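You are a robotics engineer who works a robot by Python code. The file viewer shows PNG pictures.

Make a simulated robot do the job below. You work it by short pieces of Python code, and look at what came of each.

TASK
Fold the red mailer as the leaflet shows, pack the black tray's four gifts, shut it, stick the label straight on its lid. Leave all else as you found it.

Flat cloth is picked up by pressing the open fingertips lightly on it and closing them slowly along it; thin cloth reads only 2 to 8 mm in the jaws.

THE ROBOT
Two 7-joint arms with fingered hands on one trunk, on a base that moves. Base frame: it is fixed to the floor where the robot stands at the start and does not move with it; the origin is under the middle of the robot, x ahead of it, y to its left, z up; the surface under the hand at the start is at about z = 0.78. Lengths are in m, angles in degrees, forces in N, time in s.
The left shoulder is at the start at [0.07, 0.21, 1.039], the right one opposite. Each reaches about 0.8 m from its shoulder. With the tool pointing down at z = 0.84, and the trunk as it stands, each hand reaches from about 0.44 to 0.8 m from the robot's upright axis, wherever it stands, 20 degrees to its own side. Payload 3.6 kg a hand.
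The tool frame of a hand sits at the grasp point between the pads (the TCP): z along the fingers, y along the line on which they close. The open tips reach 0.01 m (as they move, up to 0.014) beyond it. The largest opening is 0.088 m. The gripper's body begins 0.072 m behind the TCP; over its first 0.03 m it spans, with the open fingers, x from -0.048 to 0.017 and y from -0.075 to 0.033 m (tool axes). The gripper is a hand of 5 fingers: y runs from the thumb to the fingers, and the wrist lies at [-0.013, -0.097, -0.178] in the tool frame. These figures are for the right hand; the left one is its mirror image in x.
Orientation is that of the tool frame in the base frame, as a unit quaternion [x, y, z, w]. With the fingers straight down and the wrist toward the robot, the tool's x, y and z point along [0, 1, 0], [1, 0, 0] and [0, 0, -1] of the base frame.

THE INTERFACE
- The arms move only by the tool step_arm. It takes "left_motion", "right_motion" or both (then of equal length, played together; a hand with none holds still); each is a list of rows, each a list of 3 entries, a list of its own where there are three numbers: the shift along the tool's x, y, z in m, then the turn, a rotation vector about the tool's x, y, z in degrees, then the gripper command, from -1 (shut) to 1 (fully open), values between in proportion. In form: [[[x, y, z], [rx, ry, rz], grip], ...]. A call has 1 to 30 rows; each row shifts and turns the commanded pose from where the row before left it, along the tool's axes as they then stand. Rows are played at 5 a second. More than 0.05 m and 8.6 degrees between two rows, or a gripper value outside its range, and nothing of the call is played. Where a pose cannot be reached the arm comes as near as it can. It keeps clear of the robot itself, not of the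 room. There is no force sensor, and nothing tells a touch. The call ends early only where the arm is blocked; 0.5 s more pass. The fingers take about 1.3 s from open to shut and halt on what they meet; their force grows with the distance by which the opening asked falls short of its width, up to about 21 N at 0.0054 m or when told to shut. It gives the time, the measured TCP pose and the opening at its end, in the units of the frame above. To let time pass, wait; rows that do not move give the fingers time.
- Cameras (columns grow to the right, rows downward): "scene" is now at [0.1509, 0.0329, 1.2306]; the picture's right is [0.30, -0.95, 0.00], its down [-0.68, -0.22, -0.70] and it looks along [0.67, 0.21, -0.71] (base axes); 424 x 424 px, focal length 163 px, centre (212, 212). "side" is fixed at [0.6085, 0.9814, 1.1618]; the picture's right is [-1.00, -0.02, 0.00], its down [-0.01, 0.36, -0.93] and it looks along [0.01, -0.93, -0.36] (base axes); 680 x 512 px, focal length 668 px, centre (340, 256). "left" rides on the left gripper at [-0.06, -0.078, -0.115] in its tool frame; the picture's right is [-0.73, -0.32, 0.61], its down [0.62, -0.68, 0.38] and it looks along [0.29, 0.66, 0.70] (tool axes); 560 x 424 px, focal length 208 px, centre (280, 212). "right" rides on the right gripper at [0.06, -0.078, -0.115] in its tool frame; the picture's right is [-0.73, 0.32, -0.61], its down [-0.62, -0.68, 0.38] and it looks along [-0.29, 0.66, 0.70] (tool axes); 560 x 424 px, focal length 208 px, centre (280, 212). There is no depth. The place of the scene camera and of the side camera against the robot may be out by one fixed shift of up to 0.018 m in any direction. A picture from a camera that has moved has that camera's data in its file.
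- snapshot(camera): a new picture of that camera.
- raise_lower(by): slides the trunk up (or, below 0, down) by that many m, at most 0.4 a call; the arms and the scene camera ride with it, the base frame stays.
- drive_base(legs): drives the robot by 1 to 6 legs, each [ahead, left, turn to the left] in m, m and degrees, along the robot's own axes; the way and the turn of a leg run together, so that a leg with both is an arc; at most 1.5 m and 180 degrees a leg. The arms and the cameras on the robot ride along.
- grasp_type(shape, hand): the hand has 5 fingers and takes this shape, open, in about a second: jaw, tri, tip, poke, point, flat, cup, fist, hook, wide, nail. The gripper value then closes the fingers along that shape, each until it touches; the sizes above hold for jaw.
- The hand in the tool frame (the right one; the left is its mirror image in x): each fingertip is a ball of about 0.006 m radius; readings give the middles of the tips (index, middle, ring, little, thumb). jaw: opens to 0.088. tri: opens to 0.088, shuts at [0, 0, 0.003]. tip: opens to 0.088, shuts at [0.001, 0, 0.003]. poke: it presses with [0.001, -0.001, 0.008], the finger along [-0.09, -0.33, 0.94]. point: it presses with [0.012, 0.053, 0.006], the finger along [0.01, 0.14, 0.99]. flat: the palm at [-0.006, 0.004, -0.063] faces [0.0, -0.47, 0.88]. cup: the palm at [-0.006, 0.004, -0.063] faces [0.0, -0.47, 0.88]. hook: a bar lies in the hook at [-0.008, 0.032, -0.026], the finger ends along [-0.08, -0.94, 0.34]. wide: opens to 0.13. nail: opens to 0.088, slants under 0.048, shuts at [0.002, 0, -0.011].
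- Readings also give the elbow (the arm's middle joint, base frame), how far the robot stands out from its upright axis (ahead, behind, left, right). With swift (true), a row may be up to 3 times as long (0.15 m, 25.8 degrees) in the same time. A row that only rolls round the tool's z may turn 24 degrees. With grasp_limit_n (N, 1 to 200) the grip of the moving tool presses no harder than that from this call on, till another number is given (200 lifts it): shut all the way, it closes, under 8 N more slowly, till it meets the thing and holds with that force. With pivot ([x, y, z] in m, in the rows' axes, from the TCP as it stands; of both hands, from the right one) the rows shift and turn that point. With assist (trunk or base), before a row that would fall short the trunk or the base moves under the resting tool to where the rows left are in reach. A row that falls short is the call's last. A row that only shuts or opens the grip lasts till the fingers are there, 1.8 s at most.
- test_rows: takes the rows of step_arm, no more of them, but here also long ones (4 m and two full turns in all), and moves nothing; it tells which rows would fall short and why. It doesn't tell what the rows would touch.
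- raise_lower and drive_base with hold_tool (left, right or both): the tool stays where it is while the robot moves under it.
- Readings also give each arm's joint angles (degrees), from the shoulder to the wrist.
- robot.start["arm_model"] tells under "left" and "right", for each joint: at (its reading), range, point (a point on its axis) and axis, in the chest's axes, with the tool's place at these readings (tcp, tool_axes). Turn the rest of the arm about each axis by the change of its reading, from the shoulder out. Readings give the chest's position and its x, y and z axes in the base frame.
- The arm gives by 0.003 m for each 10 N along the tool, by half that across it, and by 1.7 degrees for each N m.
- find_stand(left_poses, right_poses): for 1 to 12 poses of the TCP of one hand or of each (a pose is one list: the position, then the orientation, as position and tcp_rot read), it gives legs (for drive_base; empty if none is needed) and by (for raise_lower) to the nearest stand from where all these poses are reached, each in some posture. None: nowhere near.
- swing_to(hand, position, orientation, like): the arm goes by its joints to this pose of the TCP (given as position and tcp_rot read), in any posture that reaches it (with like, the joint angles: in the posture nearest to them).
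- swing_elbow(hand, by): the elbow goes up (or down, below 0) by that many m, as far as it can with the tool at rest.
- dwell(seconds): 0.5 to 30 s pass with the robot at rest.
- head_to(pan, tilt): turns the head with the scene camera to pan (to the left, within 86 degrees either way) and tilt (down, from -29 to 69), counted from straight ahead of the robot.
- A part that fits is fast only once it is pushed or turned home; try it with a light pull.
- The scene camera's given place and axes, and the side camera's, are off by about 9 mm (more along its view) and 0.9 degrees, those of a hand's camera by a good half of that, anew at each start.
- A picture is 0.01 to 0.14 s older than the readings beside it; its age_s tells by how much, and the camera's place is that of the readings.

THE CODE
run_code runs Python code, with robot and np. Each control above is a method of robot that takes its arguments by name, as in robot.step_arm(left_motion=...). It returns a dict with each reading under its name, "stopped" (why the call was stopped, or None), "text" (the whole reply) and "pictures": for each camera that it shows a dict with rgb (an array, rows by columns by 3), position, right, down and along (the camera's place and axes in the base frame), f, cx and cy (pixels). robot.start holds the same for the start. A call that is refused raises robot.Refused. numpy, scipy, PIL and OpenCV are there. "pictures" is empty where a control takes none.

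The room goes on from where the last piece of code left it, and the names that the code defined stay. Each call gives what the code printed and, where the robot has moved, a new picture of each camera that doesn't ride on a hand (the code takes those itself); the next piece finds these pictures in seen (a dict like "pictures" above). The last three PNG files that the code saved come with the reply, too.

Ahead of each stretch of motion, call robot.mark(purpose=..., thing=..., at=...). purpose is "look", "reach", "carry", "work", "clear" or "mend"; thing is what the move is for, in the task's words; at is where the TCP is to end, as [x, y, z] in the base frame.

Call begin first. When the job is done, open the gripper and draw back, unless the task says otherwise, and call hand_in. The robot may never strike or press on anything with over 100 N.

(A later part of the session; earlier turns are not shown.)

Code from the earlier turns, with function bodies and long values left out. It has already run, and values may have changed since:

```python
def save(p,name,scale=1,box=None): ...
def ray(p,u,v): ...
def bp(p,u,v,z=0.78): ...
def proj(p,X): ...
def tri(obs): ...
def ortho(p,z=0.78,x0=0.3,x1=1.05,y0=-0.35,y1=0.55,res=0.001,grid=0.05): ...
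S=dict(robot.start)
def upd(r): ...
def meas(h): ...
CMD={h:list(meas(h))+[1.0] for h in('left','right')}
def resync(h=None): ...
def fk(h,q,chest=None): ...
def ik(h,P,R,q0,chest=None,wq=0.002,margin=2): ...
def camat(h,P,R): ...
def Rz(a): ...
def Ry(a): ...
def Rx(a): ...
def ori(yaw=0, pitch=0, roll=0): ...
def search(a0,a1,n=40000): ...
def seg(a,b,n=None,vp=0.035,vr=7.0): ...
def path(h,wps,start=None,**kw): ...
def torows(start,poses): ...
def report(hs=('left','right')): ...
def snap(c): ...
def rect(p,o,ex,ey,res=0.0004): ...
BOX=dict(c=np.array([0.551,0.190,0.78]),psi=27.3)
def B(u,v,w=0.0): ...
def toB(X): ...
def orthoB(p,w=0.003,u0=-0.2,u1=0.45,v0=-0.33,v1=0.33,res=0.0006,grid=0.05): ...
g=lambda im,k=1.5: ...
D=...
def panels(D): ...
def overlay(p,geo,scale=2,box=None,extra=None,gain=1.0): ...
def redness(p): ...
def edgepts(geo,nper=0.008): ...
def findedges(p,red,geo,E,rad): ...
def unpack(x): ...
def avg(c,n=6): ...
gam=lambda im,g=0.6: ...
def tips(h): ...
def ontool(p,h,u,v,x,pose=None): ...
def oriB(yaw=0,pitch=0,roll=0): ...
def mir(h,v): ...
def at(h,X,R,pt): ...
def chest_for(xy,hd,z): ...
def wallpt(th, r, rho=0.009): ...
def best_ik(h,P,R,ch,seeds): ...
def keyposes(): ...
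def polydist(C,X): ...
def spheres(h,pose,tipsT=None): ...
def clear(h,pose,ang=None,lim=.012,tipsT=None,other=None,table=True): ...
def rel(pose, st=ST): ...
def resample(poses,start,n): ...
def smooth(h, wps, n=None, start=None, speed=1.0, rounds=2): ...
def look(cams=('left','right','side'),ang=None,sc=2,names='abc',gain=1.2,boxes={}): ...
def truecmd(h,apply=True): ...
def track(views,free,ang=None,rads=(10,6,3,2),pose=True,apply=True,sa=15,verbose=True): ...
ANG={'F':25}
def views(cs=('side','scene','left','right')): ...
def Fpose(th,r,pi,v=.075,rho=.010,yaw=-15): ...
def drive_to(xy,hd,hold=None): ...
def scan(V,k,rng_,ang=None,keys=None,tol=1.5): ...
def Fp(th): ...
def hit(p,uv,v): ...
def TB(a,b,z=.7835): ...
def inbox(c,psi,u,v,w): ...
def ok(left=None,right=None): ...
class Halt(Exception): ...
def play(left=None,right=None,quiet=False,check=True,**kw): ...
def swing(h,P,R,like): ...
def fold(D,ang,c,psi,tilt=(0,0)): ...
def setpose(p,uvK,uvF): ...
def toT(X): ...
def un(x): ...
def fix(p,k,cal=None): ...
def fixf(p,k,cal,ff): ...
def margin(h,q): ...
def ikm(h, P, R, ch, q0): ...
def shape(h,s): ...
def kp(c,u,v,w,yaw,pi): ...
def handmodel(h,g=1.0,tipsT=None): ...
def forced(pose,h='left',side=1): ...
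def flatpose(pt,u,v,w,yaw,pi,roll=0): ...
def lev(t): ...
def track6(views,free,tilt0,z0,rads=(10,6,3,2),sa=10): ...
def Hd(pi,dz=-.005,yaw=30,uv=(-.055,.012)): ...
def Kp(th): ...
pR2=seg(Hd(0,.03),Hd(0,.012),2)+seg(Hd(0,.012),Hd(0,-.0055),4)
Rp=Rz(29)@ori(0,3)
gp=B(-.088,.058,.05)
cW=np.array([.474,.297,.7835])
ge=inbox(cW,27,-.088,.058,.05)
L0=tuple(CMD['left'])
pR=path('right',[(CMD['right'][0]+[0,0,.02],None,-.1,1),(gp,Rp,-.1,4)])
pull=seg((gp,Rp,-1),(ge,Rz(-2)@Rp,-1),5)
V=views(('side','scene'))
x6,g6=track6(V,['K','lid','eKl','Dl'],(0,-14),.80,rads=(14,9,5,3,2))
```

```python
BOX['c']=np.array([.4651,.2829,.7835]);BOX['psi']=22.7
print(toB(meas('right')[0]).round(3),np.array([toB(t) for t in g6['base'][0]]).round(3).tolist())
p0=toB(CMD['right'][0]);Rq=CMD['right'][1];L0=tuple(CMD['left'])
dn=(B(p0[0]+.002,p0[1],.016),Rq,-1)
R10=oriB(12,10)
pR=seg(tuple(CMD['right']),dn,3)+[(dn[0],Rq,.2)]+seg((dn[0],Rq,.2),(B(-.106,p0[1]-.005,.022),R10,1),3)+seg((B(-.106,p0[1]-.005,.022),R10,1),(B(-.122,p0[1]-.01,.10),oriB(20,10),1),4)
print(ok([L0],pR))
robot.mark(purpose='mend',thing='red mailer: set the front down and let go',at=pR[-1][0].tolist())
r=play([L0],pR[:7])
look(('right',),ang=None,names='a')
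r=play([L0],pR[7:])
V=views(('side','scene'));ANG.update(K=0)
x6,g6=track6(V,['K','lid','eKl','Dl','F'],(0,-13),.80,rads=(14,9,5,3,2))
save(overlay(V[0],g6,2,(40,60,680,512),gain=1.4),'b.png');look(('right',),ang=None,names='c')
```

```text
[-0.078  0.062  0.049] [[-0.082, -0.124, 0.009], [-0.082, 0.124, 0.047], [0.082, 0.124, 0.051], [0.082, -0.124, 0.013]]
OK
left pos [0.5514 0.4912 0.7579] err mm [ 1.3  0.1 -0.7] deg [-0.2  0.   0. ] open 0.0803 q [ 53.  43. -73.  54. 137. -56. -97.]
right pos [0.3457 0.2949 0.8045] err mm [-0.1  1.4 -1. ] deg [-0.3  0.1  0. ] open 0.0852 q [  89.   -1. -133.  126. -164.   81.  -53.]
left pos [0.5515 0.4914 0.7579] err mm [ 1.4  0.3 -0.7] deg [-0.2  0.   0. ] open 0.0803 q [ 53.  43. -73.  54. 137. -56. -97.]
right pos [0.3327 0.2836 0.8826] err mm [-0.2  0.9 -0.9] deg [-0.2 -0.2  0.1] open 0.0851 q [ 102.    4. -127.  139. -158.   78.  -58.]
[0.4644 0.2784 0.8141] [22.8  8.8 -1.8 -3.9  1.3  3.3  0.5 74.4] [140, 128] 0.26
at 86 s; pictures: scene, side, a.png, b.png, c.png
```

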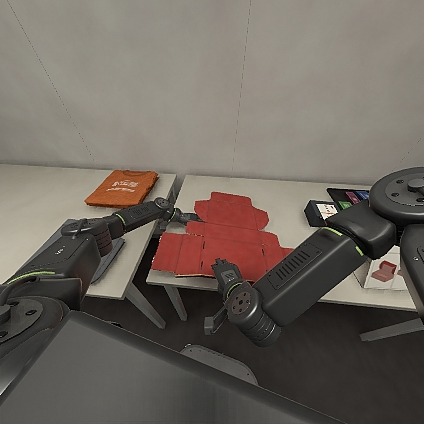

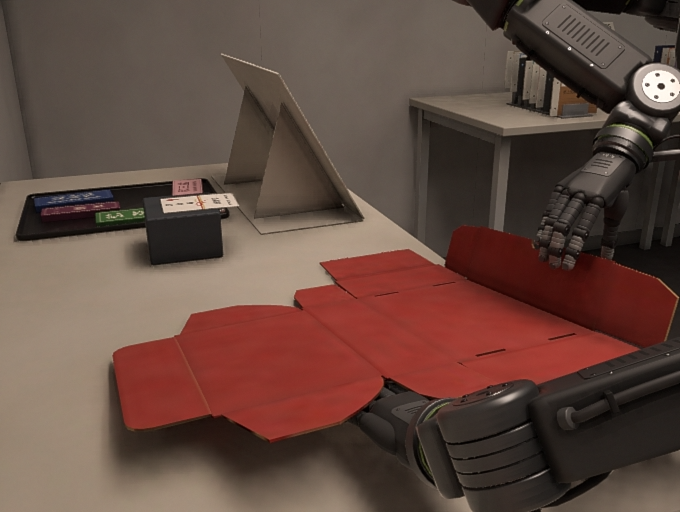

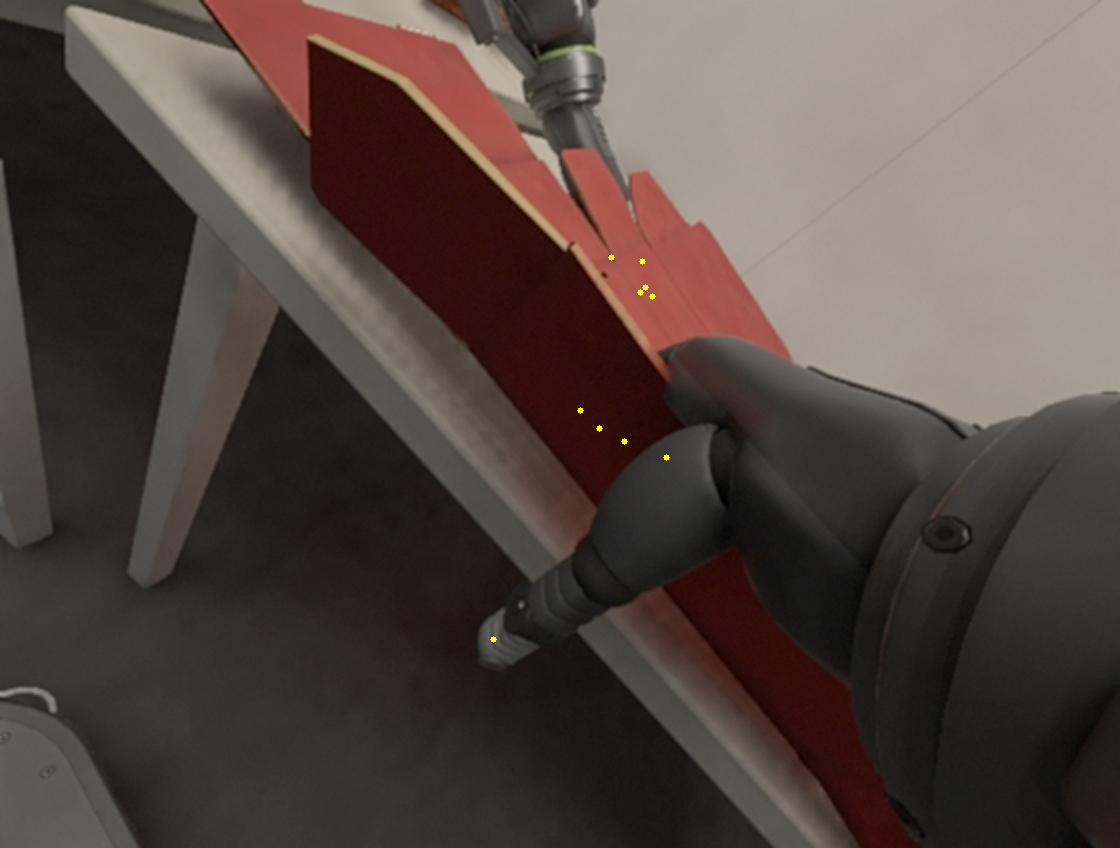

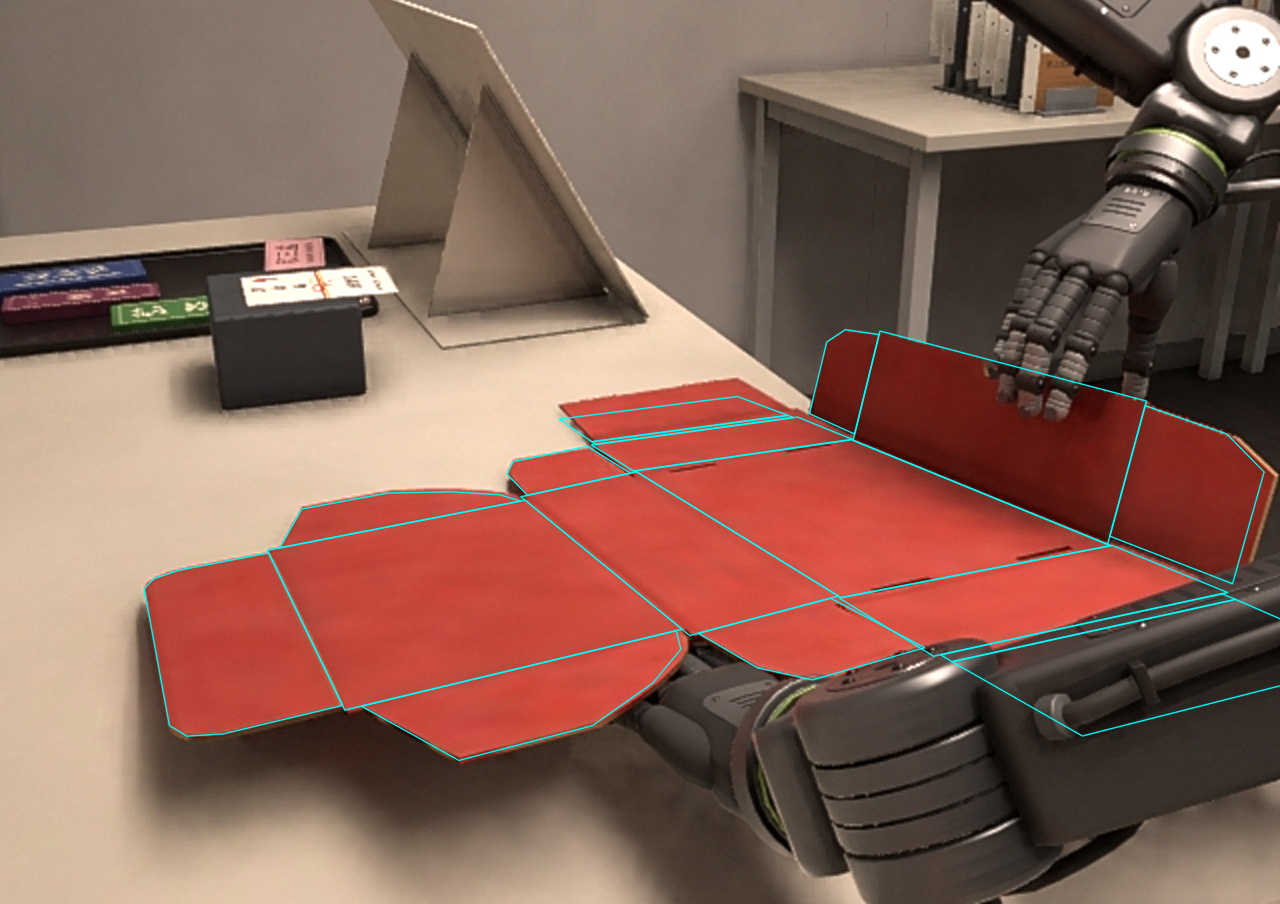

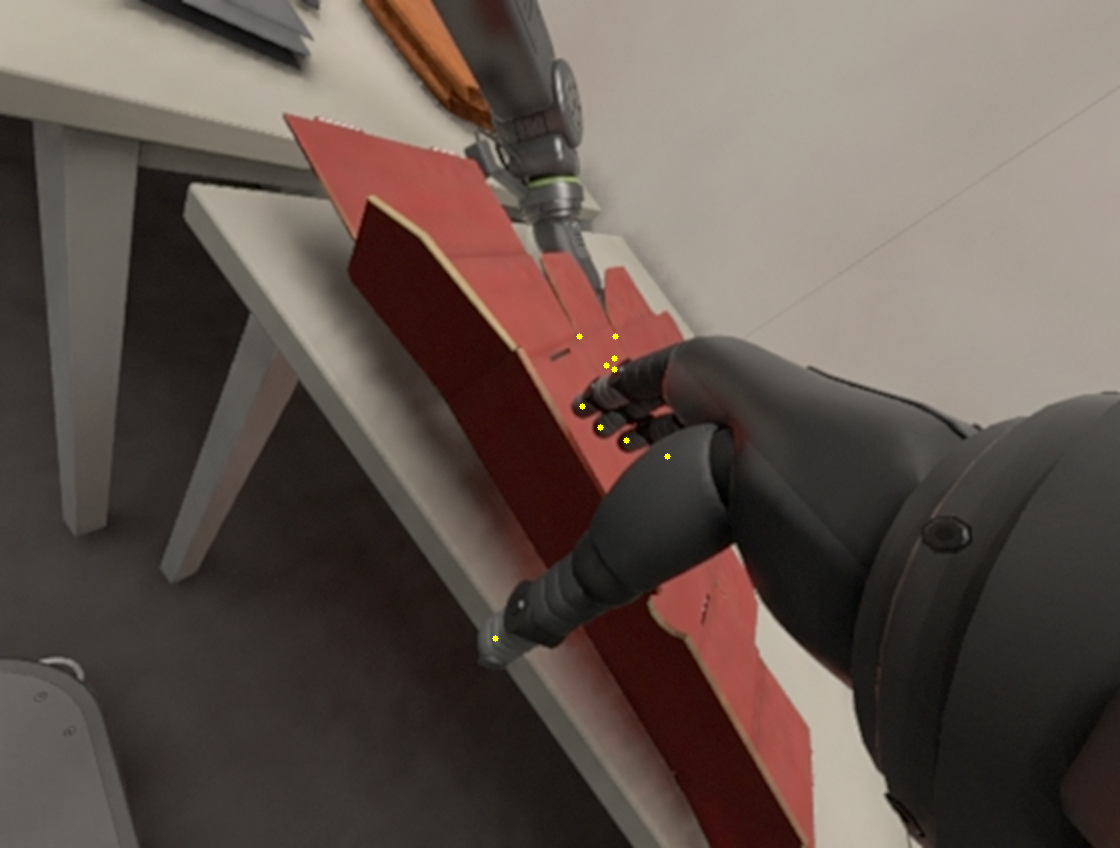

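```python
BOX['c']=np.array([.4640,.2805,.7835]);BOX['psi']=22.8
def thumbT(g): s=(1-g)/2;return np.array([0,-.0505*(1-s)-.0065*s,.001+.002*s])
def Hg(pi,dz,yaw,uv,g,roll=0):
    R=oriB(yaw,pi,roll);return (at('right',B(uv[0],uv[1],.0055+dz),R,thumbT(g)),R,g)
geoK={k:fold(D,{'F':77,'K':k},BOX['c'],BOX['psi'])[0] for k in(138,)}
res=[]
for g in(-.1,-.5,-1):
 for u in(-.066,-.058,-.05):
  for yaw in(15,25,35,45):
   for pi in(5,10,15,20,25):
    p=Hg(pi,0,yaw,(u,.01),g);C,r_,n=spheres('right',p)
    dk=min((polydist(C,geoK[138][k][0])-r_).min() for k in('K','lid','T','Dr'));df=(polydist(C,geoK[138]['F'][0])-r_).min()
    res.append((round(min(dk,df+.008)*1000,1),round(dk*1000),round(df*1000),g,u,yaw,pi))
res.sort(reverse=True)
for g in(-.1,-.5,-1):print([r for r in res if r[3]==g][:5])
```

```text
[(np.float64(0.3), 2, -8, -0.1, -0.066, 15, 25), (np.float64(-0.8), -1, -6, -0.1, -0.066, 25, 25), (np.float64(-1.6), -2, -1, -0.1, -0.066, 15, 20), (np.float64(-2.9), -3, 0, -0.1, -0.058, 15, 25), (np.float64(-3.6), -4, -4, -0.1, -0.066, 35, 25)]
[(np.float64(1.9), 2, -4, -0.5, -0.066, 15, 15), (np.float64(1.3), 1, -6, -0.5, -0.058, 25, 25), (np.float64(0.4), 0, -2, -0.5, -0.058, 15, 20), (np.float64(0.3), 1, -8, -0.5, -0.066, 45, 25), (np.float64(0.1), 5, -8, -0.5, -0.058, 15, 25)]
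[(np.float64(3.5), 4, -5, -1, -0.05, 15, 20), (np.float64(2.6), 5, -5, -1, -0.058, 15, 15), (np.float64(1.8), 2, -4, -1, -0.058, 25, 15), (np.float64(1.3), 2, -7, -1, -0.058, 35, 20), (np.float64(0.6), 1, -3, -1, -0.05, 25, 20)]
at 86 s; pictures: none, as the robot has not moved
```

```python
def Hd(pi,dz=-.005,yaw=25): return Hg(pi,dz,yaw,(-.064,.012),-.1)
cur=tuple(CMD['right']);up=(cur[0]+[0,0,.045],cur[1],.6)
for yaw in(22,30,38):
    pR=seg(cur,up,2)+seg(up,Hd(0,.135,yaw),3)+seg(Hd(0,.135,yaw),Hd(0,.05,yaw),3)+seg(Hd(0,.05,yaw),Hd(0,-.005,yaw),3)
    ths=(50,66,82,98,114,129,136)
    print(yaw,ok([tuple(CMD['left'])]*len(pR)+[Kp(t) for t in ths],pR+[Hd(np.interp(t,[98,128],[0,24]),yaw=yaw) for t in ths]))
```

```text
22 right hand would fall short: row 16, 17, 18 (row 16: joint 5 at its end (1 is at the shoulder); short by 0.003 m and 7.0 degrees; another posture of the arm reaches the last pose; with assist the robot looks for a place from which
30 right hand would fall short: row 16, 17, 18 (row 16: joint 5 at its end (1 is at the shoulder); short by 0.003 m and 6.0 degrees; another posture of the arm reaches the last pose; with assist the robot looks for a place from which
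38 OK
at 86 s; pictures: scene, side
```

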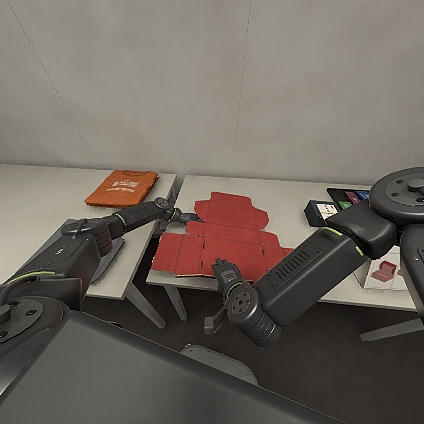

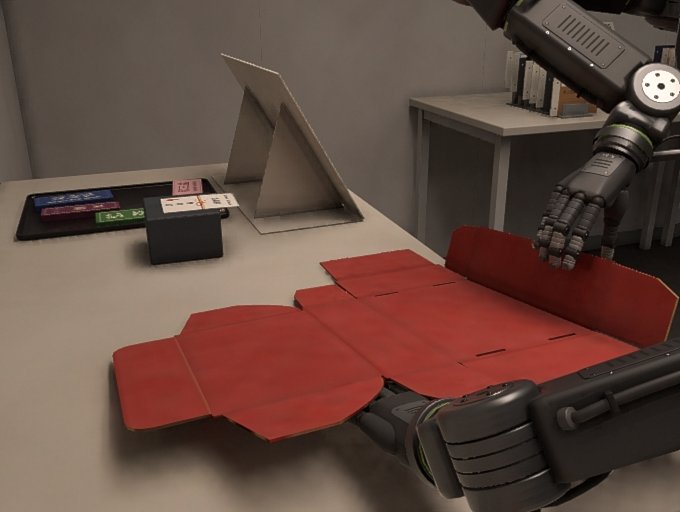

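```python
def Hd(pi,dz=-.005,yaw=38): return Hg(pi,dz,yaw,(-.062,.008),-.1)
L0=tuple(CMD['left'])
pR=seg(cur,up,2)+seg(up,Hd(0,.135),3)+[Hd(0,.125)]+seg(Hd(0,.125),Hd(0,.045),3)+seg(Hd(0,.045),Hd(0,-.006),6)
robot.mark(purpose='work',thing='red mailer: press the base flat',at=Hd(0)[0].tolist())
r=play([L0],pR);print(S['right_fingertips'],S['left_fingertips'])
ANG.update(K=30,lid=0,eKl=10,F=77)
V=views(('side','scene'));scan(V,'K',np.arange(0,55,1.5),keys=['T','Dl','Dr','eKr'])
x6,g6=track6(V,['K','lid','eKl','Dl'],(0,-1),.785,rads=(8,5,3,2))
save(overlay(V[0],g6,2,(40,40,680,512),gain=1.4),'a.png');save(overlay(V[1],g6,5,(100,140,330,330)),'b.png');look(('right',),ang=None,names='c')
```

```text
left pos [0.5493 0.4922 0.7553] err mm [-0.8  1.1 -3.3] deg [ 0.1 -0.2 -0.1] open 0.0 q [ 52.  42. -73.  53. 137. -56. -98.]
right pos [0.4181 0.2894 0.7952] err mm [ 1.5  2.6 10.1] deg [ 1.2 -1.   0. ] open 0.0396 q [  83.   20. -121.  113. -153.   43. -106.]
[[0.0041, 0.0251, 0.0017], [-0.0098, 0.0238, 0.0022], [-0.0236, 0.0264, -0.0003], [-0.0366, 0.0282, -0.0097], [0.0004, -0.0261, 0.0018]] [[-0.0096, 0.0792, -0.0205], [0.0087, 0.0889, -0.0166], [0.0277, 0.0778, -0.0143], [0.0471, 0.0638, -0.031], [-0.0342, 0.0459, -0.0377]]
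scan K 28.5 59.4
[0.4653 0.2792 0.7897] [21.4 -0.2 -3.2 21.6 -0.7 18.1  1.1] [148, 137] 0.27
at 89 s; pictures: scene, side, a.png, b.png, c.png
```

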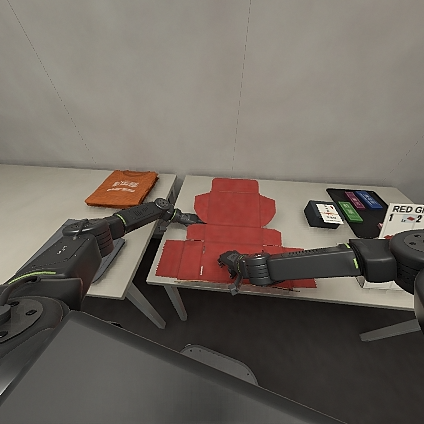

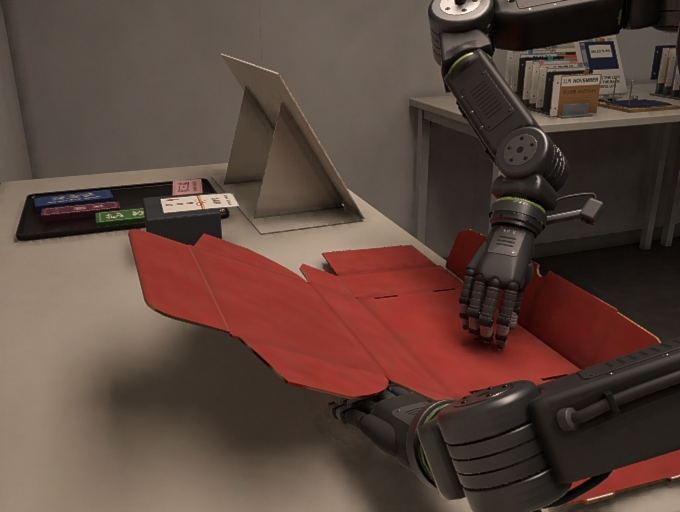

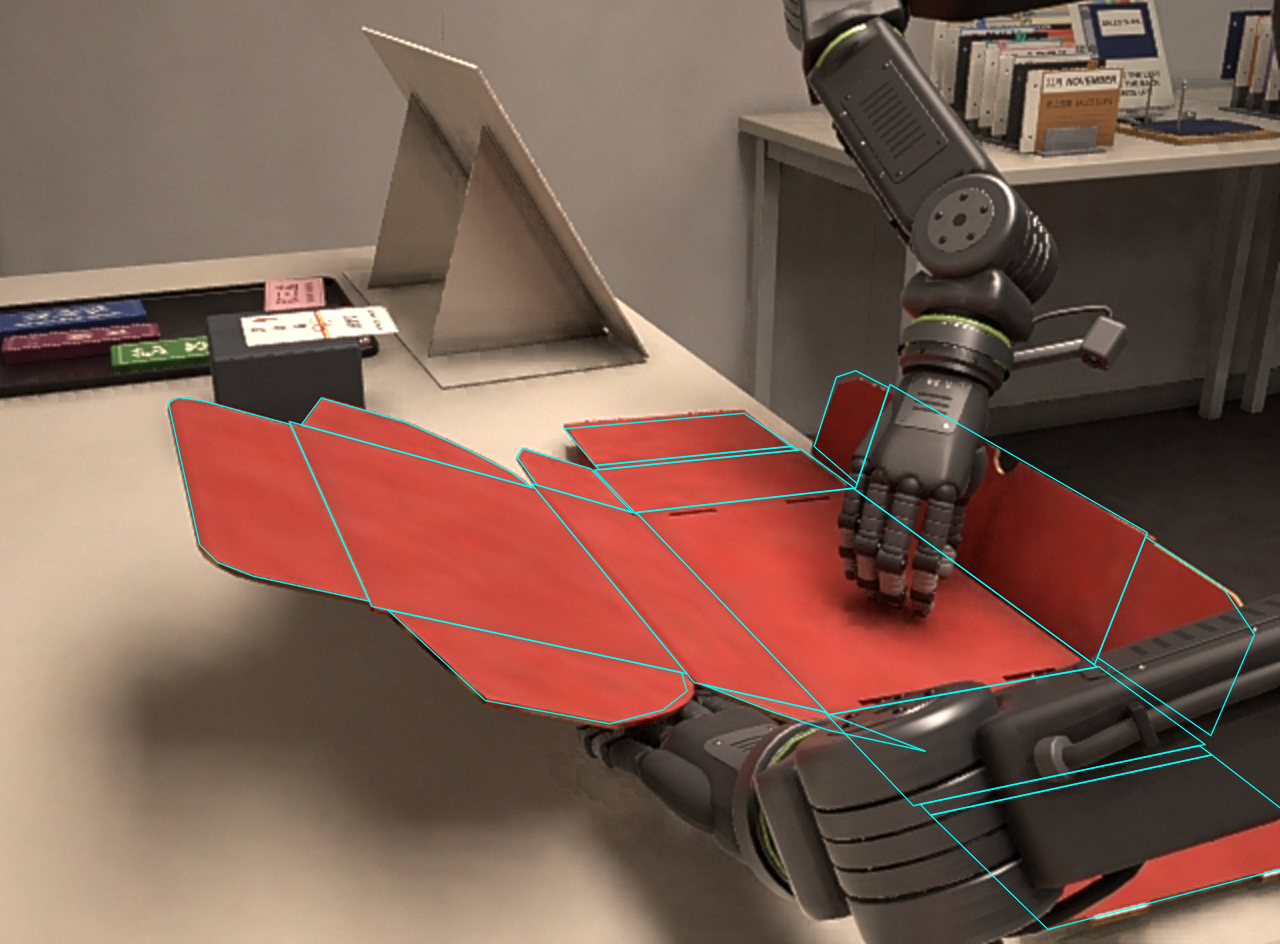

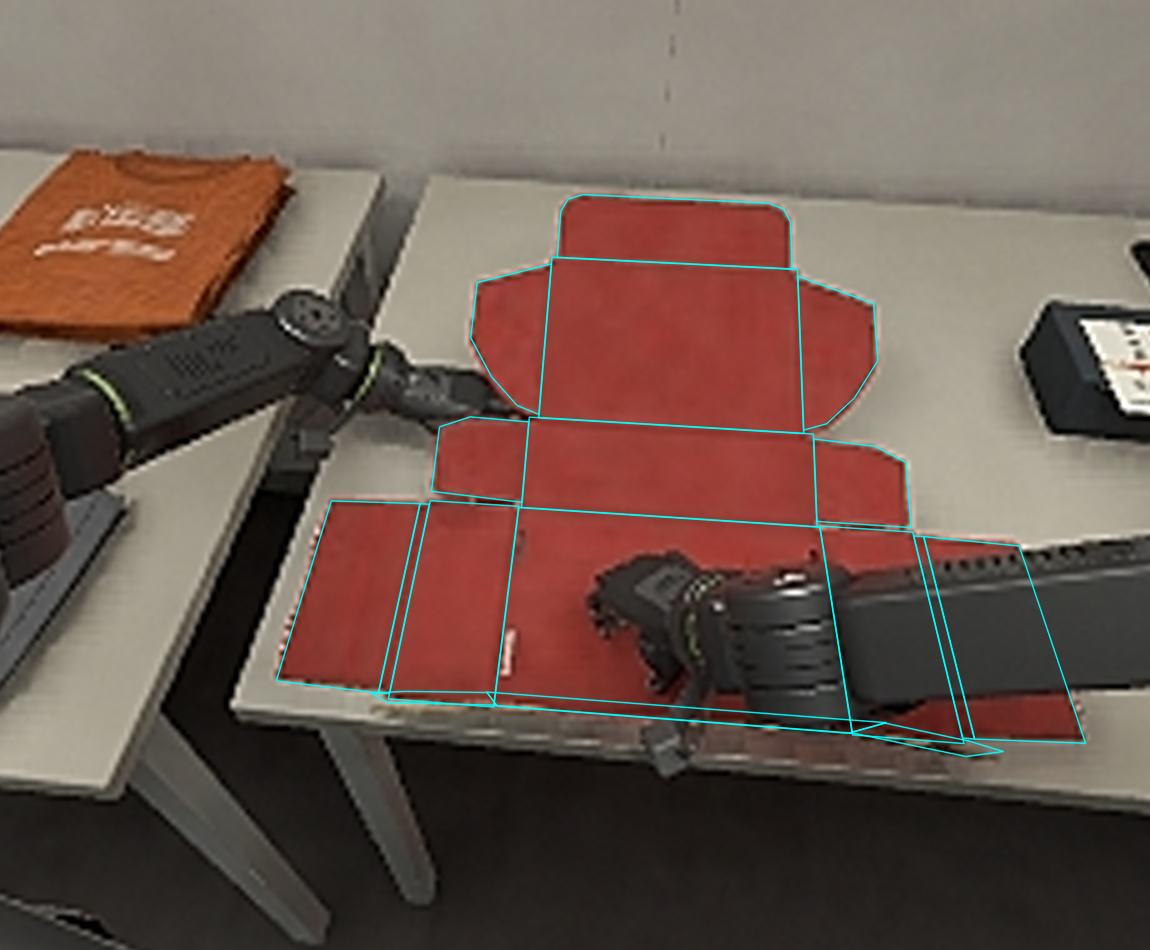

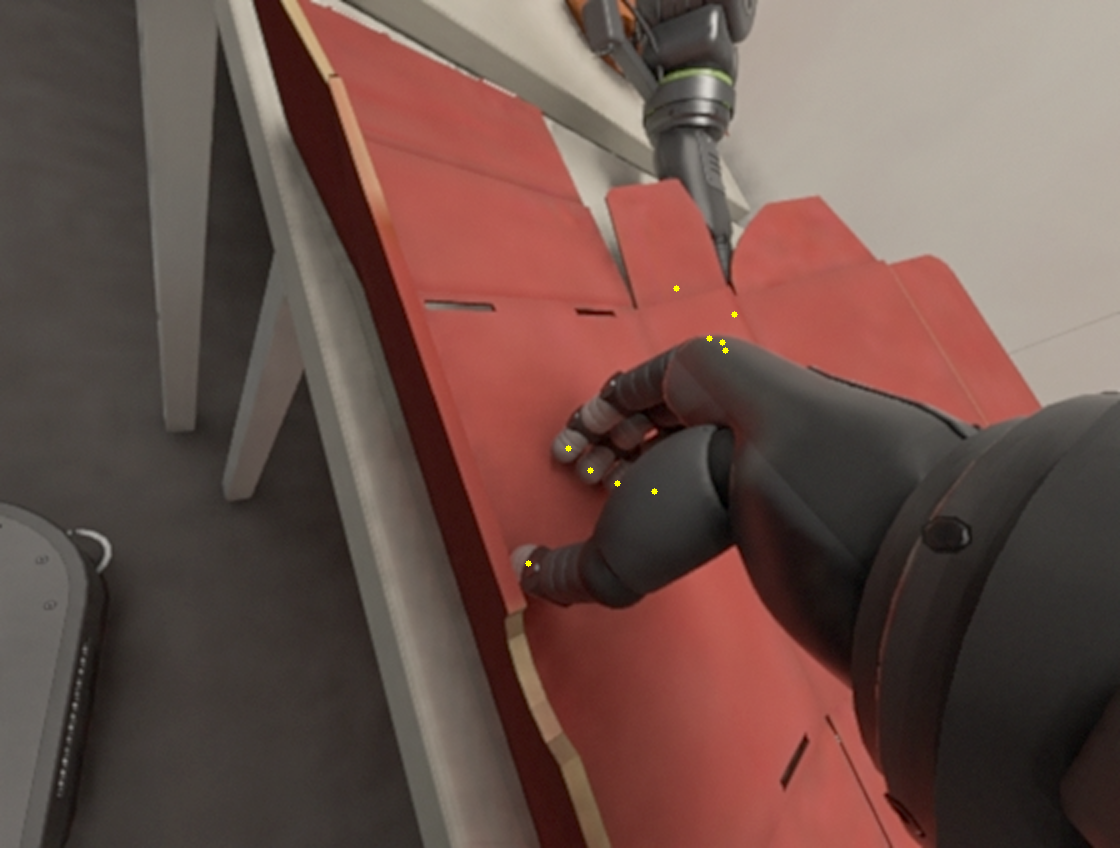

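```python
BOX['c']=np.array([.4653,.2792,.7835]);BOX['psi']=21.4
print(np.array([toB(t) for t in tips('left')]).round(3).tolist(),np.array([toB(t) for t in tips('right')]).round(3).tolist())
H0=tuple(CMD['right'])
p=flatpose(4,D['b']+.048,.108,.027,-91,19);print(forced(p))
robot.mark(purpose='work',thing='red mailer: back wall',at=p[0].tolist())
r=play(path('left',[p+(4,)]),[H0]);print(S['left_fingertips'])
V=views(('side','scene'));scan(V,'K',np.arange(15,55,1.5),keys=['T','Dl','Dr','eKr'])
x6,g6=track6(V,['K','lid','eKl','Dl'],(0,-2),.787,rads=(8,5,3,2))
BOX['c'][:2]=x6[:2];BOX['psi']=x6[3];print(np.array([toB(t) for t in tips('left')]).round(3).tolist())
save(overlay(V[0],g6,2,(40,40,680,512),gain=1.4),'a.png');look(('left',),ang=None,names='c')
```

```text
[[0.149, 0.099, 0.017], [0.168, 0.089, 0.016], [0.187, 0.1, 0.011], [0.205, 0.12, 0.022], [0.123, 0.135, 0.022]] [[-0.023, 0.046, 0.011], [-0.016, 0.034, 0.01], [-0.005, 0.025, 0.013], [0.005, 0.016, 0.022], [-0.061, 0.01, 0.009]]
('K 41 by i r=0.089 v=0.116', 'ear', -3, 'low 11')
left pos [0.5657 0.4682 0.7548] err mm [-1.7 -0.6 -2.3] deg [-0.2 -0.3 -0.3] open 0.0807 q [  55.   36.  -73.   45.  136.  -61. -100.]
right pos [0.4175 0.2879 0.7946] err mm [0.9 1.1 9.5] deg [ 0.6 -0.8 -0.1] open 0.0375 q [  84.   20. -121.  113. -152.   44. -106.]
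[[-0.0098, 0.0807, -0.0212], [0.0087, 0.0889, -0.0166], [0.0269, 0.0799, -0.0167], [0.0471, 0.0638, -0.031], [-0.032, 0.0477, -0.0409]]
scan K 31.5 40.3
[0.4599 0.2714 0.7883] [17.6 -0.1 -2.2 28.8 -1.   7.2  0.8] [151, 136] 0.27
[[0.153, 0.086, 0.018], [0.172, 0.078, 0.016], [0.19, 0.087, 0.014], [0.209, 0.108, 0.022], [0.13, 0.123, 0.026]]
at 91 s; pictures: scene, side, a.png, c.png
```

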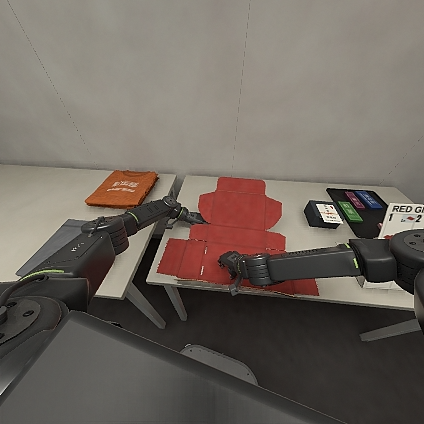

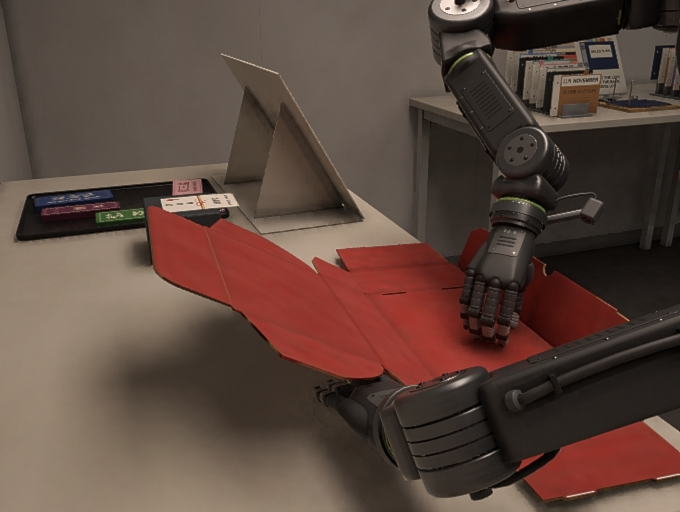

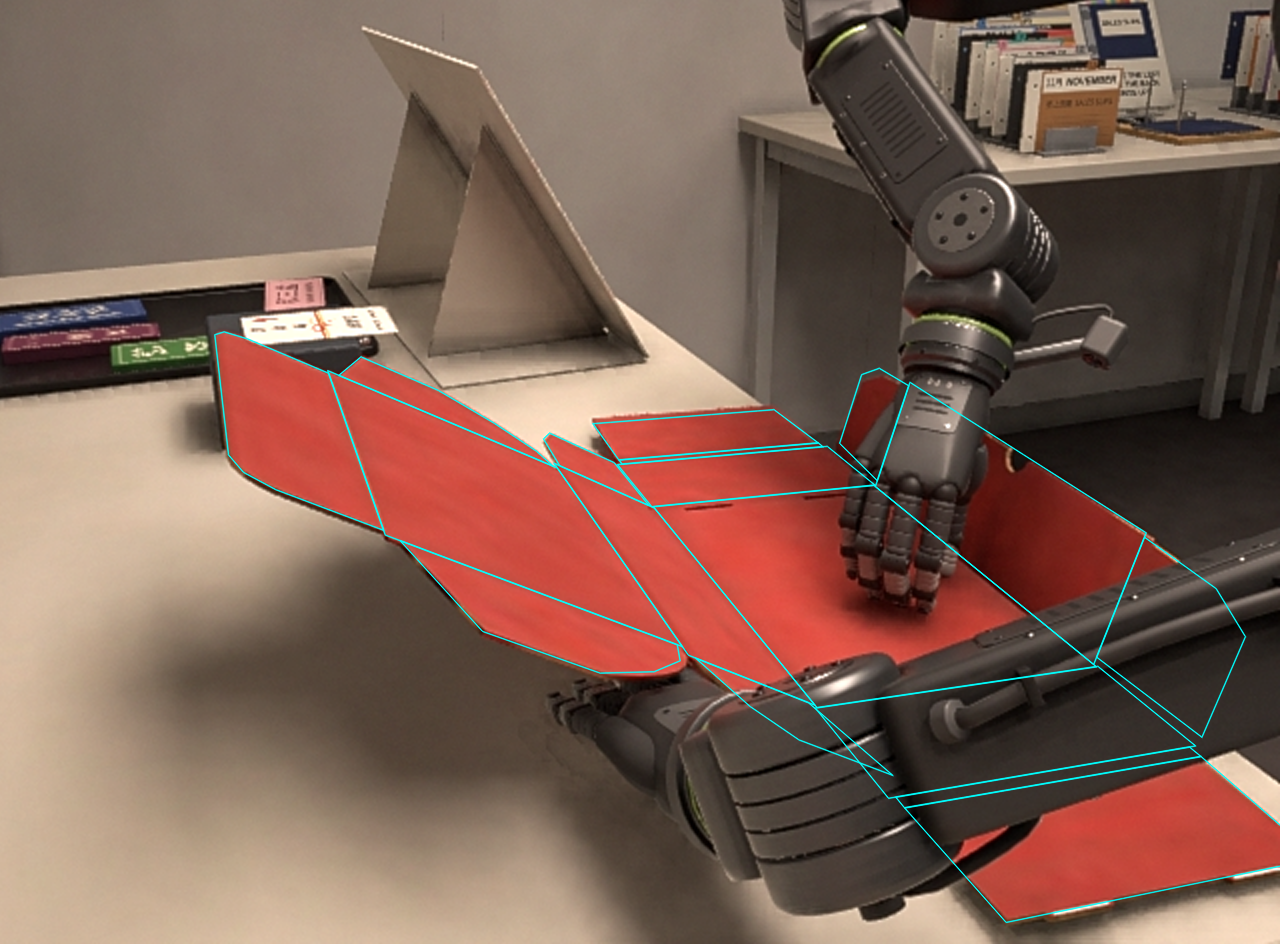

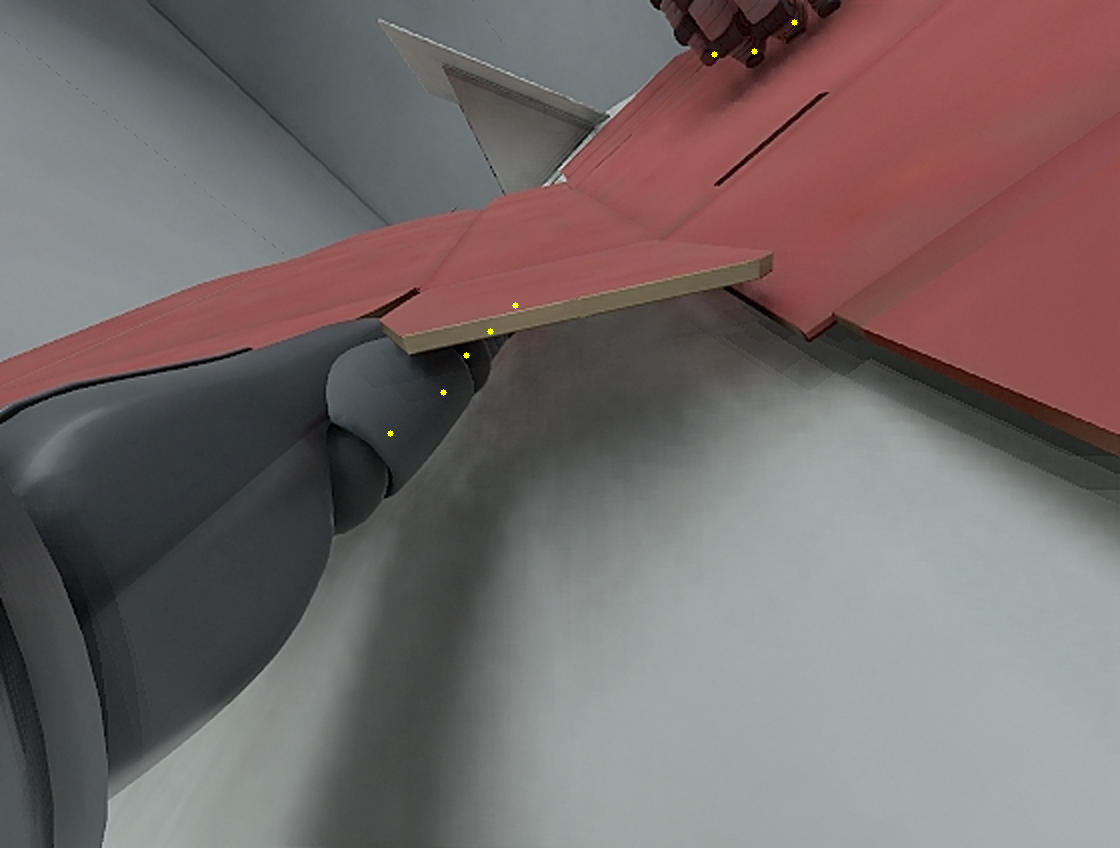

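```python
FLAT=np.array([mir('left',t) for t in S['left_fingertips']])
def Kp(th,r=.059,v=None):
    o,w=wallpt(th,r,.0095)
    return flatpose(4,D['b']+o,np.interp(th,[38,90],[.120,.098]) if v is None else v,w+np.interp(th,[40,100],[.004,.001]),np.interp(th,[40,100],[-88,-97]),np.interp(th,[45,90,140],[19,13,6]))
print([forced(Kp(t)) for t in(42,55,72)])
r=play([Kp(t,r) for t,r in((40,.055),(47,.056),(55,.057),(63,.058),(72,.059))],[H0]);print(S['left_fingertips'])
V=views(('side','scene','right'));scan(V,'K',np.arange(45,90,1.5),keys=['T','Dl','Dr','eKr'])
x6,g6=track6(V,['K','lid','eKl','Dl'],(0,-2),.787,rads=(8,5,3,2))
BOX['c'][:2]=x6[:2];BOX['psi']=x6[3];print(np.array([toB(t) for t in tips('left')]).round(3).tolist())
save(overlay(V[0],g6,2,(40,40,680,512),gain=1.4),'a.png');save(overlay(V[2],g6,2),'b.png')
```

```text
[('K 45 by i r=0.094 v=0.117', 'ear', 0, 'low 20'), ('K 57 by tht r=0.062 v=0.113', 'ear', -9, 'low 29'), ('K 73 by tht r=0.062 v=0.106', 'ear', -25, 'low 37')]
left pos [0.5546 0.4472 0.7878] err mm [0.9 0.1 0.8] deg [-0.2 -0.1  0.3] open 0.0807 q [ 58.  40. -76.  59. 130. -59. -91.]
right pos [0.4149 0.2904 0.7916] err mm [-1.7  3.6  6.5] deg [ 0.8 -0.5  0.2] open 0.0312 q [  83.   20. -121.  113. -152.   43. -107.]
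[[-0.0098, 0.0807, -0.0212], [0.0087, 0.0889, -0.0166], [0.0269, 0.0799, -0.0167], [0.0471, 0.0638, -0.031], [-0.0323, 0.049, -0.0398]]
scan K 70.5 61.6
[0.4551 0.2647 0.784 ] [19.   0.2  0.6 65.8 -2.5  1.3  1.9] [58, 139, 47] 0.39
[[0.139, 0.069, 0.046], [0.157, 0.059, 0.044], [0.175, 0.066, 0.042], [0.197, 0.084, 0.051], [0.119, 0.106, 0.056]]
at 93 s; pictures: scene, side, a.png, b.png
```

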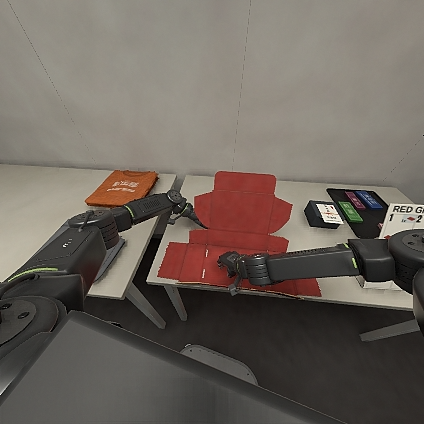

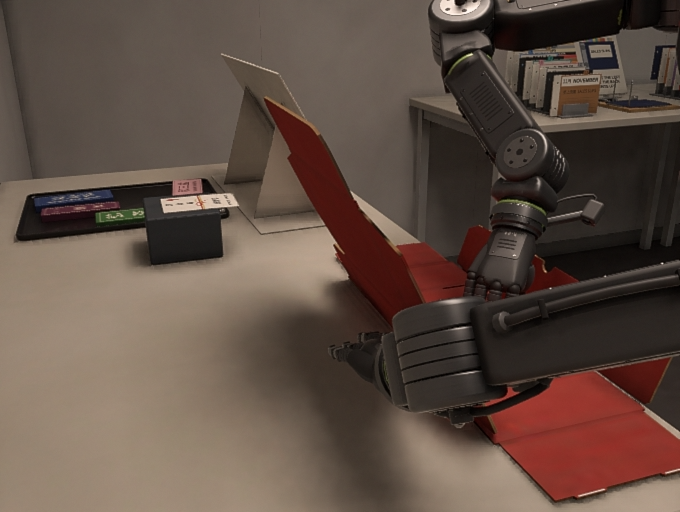

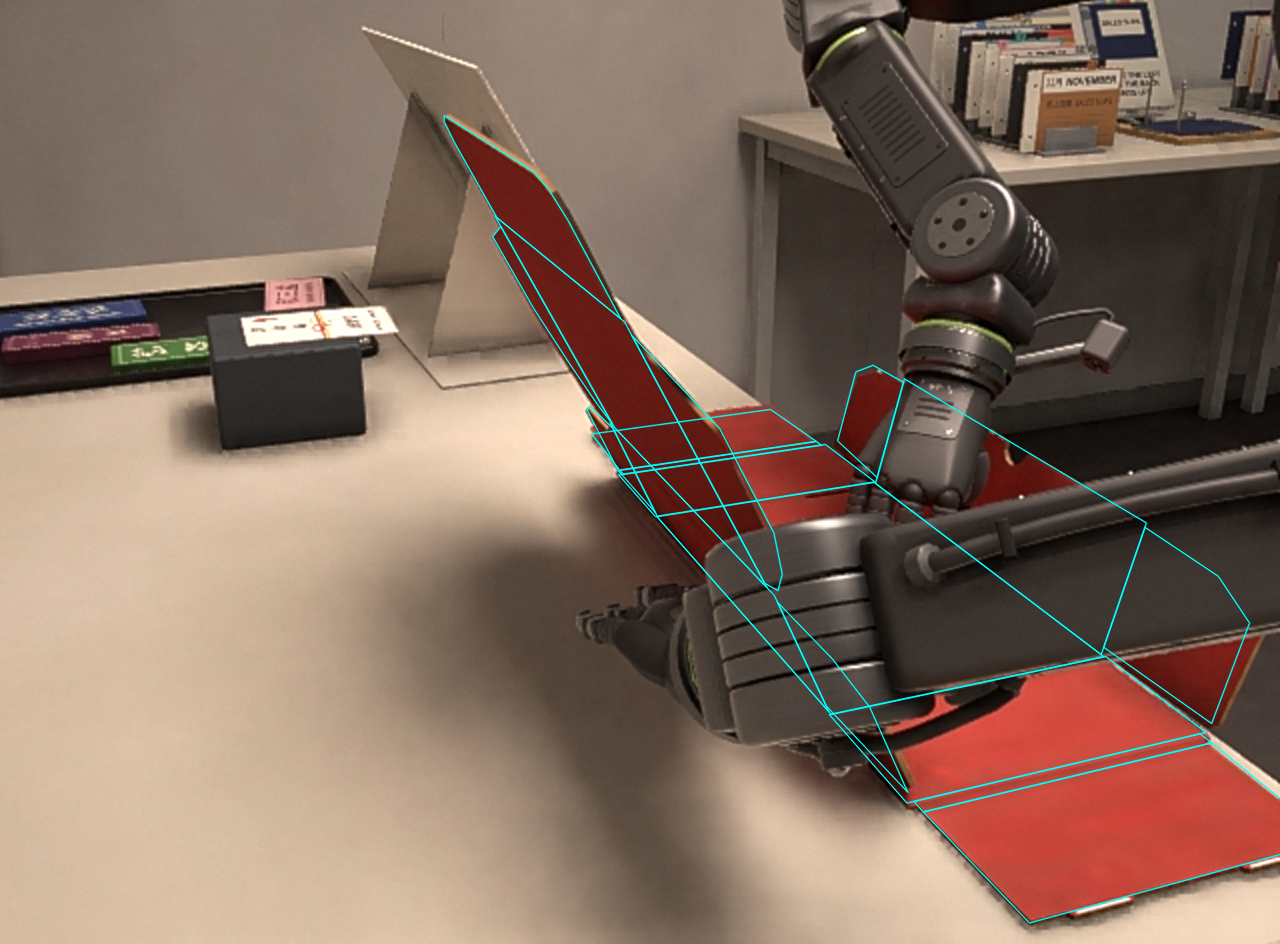

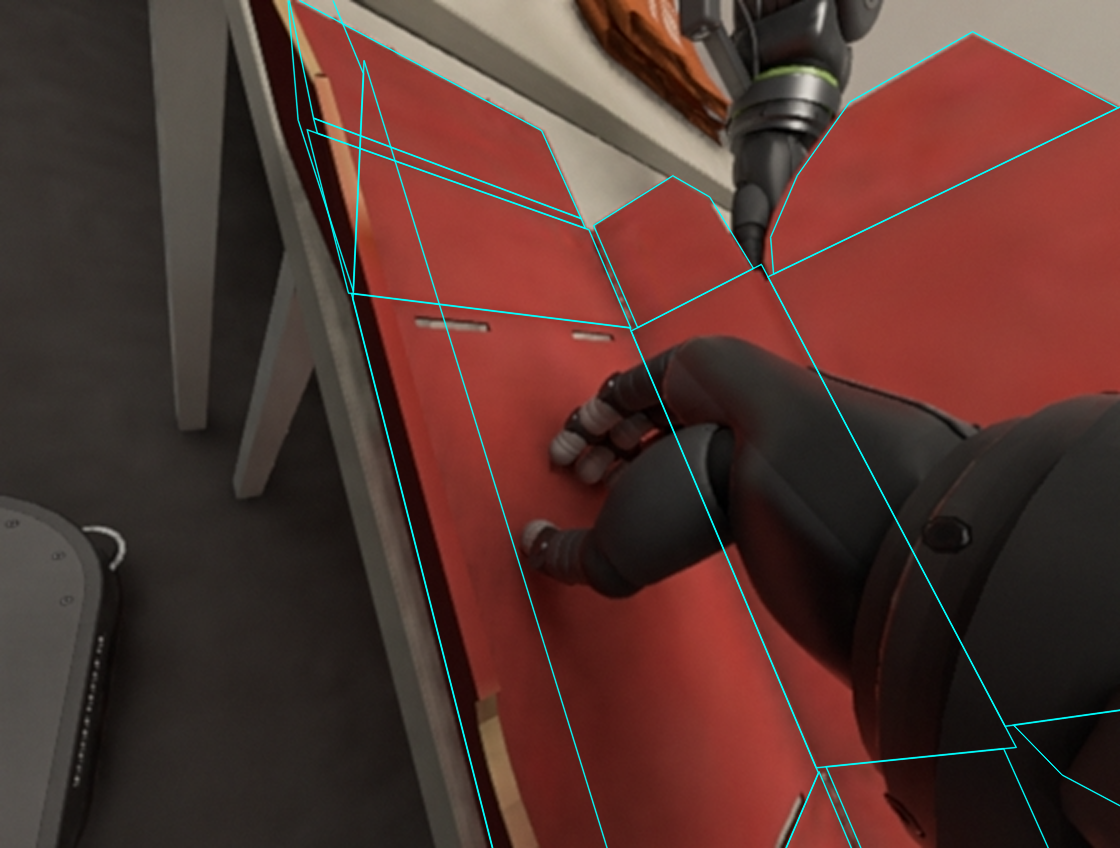

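```python
ANG.update(K=66,lid=-2,eKl=2,F=70)
H0=(CMD['right'][0]-[0,0,.0015],CMD['right'][1],-.1)
r=play([Kp(t,.063,.104) for t in(73,82,91,100,107)],[H0]);print(S['left_fingertips'],S['right_fingertips'])
V=views(('side','scene','right'));scan(V,'K',np.arange(70,120,1.5),keys=['T','Dl','Dr','eKr'])
track(V,['K','lid'],rads=(8,5,3,2));print(toT(BOX['c']),np.array([toB(t) for t in tips('left')]).round(3).tolist(),np.array([toB(t) for t in tips('right')]).round(3).tolist())
look(('side','right'),ang=ANG)
```

```text
left pos [0.5128 0.4314 0.7992] err mm [ 0.1 -0.2  0.7] deg [-0.3 -0.1  0.5] open 0.0807 q [ 61.  48. -83.  77. 125. -53. -81.]
right pos [0.4174 0.2905 0.7925] err mm [0.8 3.7 8.9] deg [-0.1 -0.1  0.1] open 0.0423 q [  84.   19. -121.  112. -150.   43. -107.]
[[-0.0098, 0.0807, -0.0212], [0.0087, 0.0889, -0.0166], [0.0274, 0.0797, -0.0171], [0.0471, 0.0638, -0.031], [-0.0337, 0.047, -0.0396]] [[0.0042, 0.0286, 0.0025], [-0.0078, 0.0258, 0.0024], [-0.0236, 0.0264, -0.0003], [-0.0366, 0.0282, -0.0097], [0.0007, -0.0271, 0.0023]]
scan K 107.5 44.3
fit [0.4567 0.2653] 19.3 {'K': (110.8, 0), 'lid': (-6.7, 0)} [93, 56, 33] res 0.38
[ 0.093 -0.318] [[0.089, 0.065, 0.052], [0.106, 0.054, 0.049], [0.126, 0.06, 0.048], [0.148, 0.076, 0.058], [0.07, 0.104, 0.063]] [[-0.01, 0.059, 0.006], [-0.004, 0.048, 0.007], [0.007, 0.037, 0.009], [0.017, 0.028, 0.019], [-0.049, 0.019, 0.007]]
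at 94 s; pictures: scene, side, a.png, b.png
```

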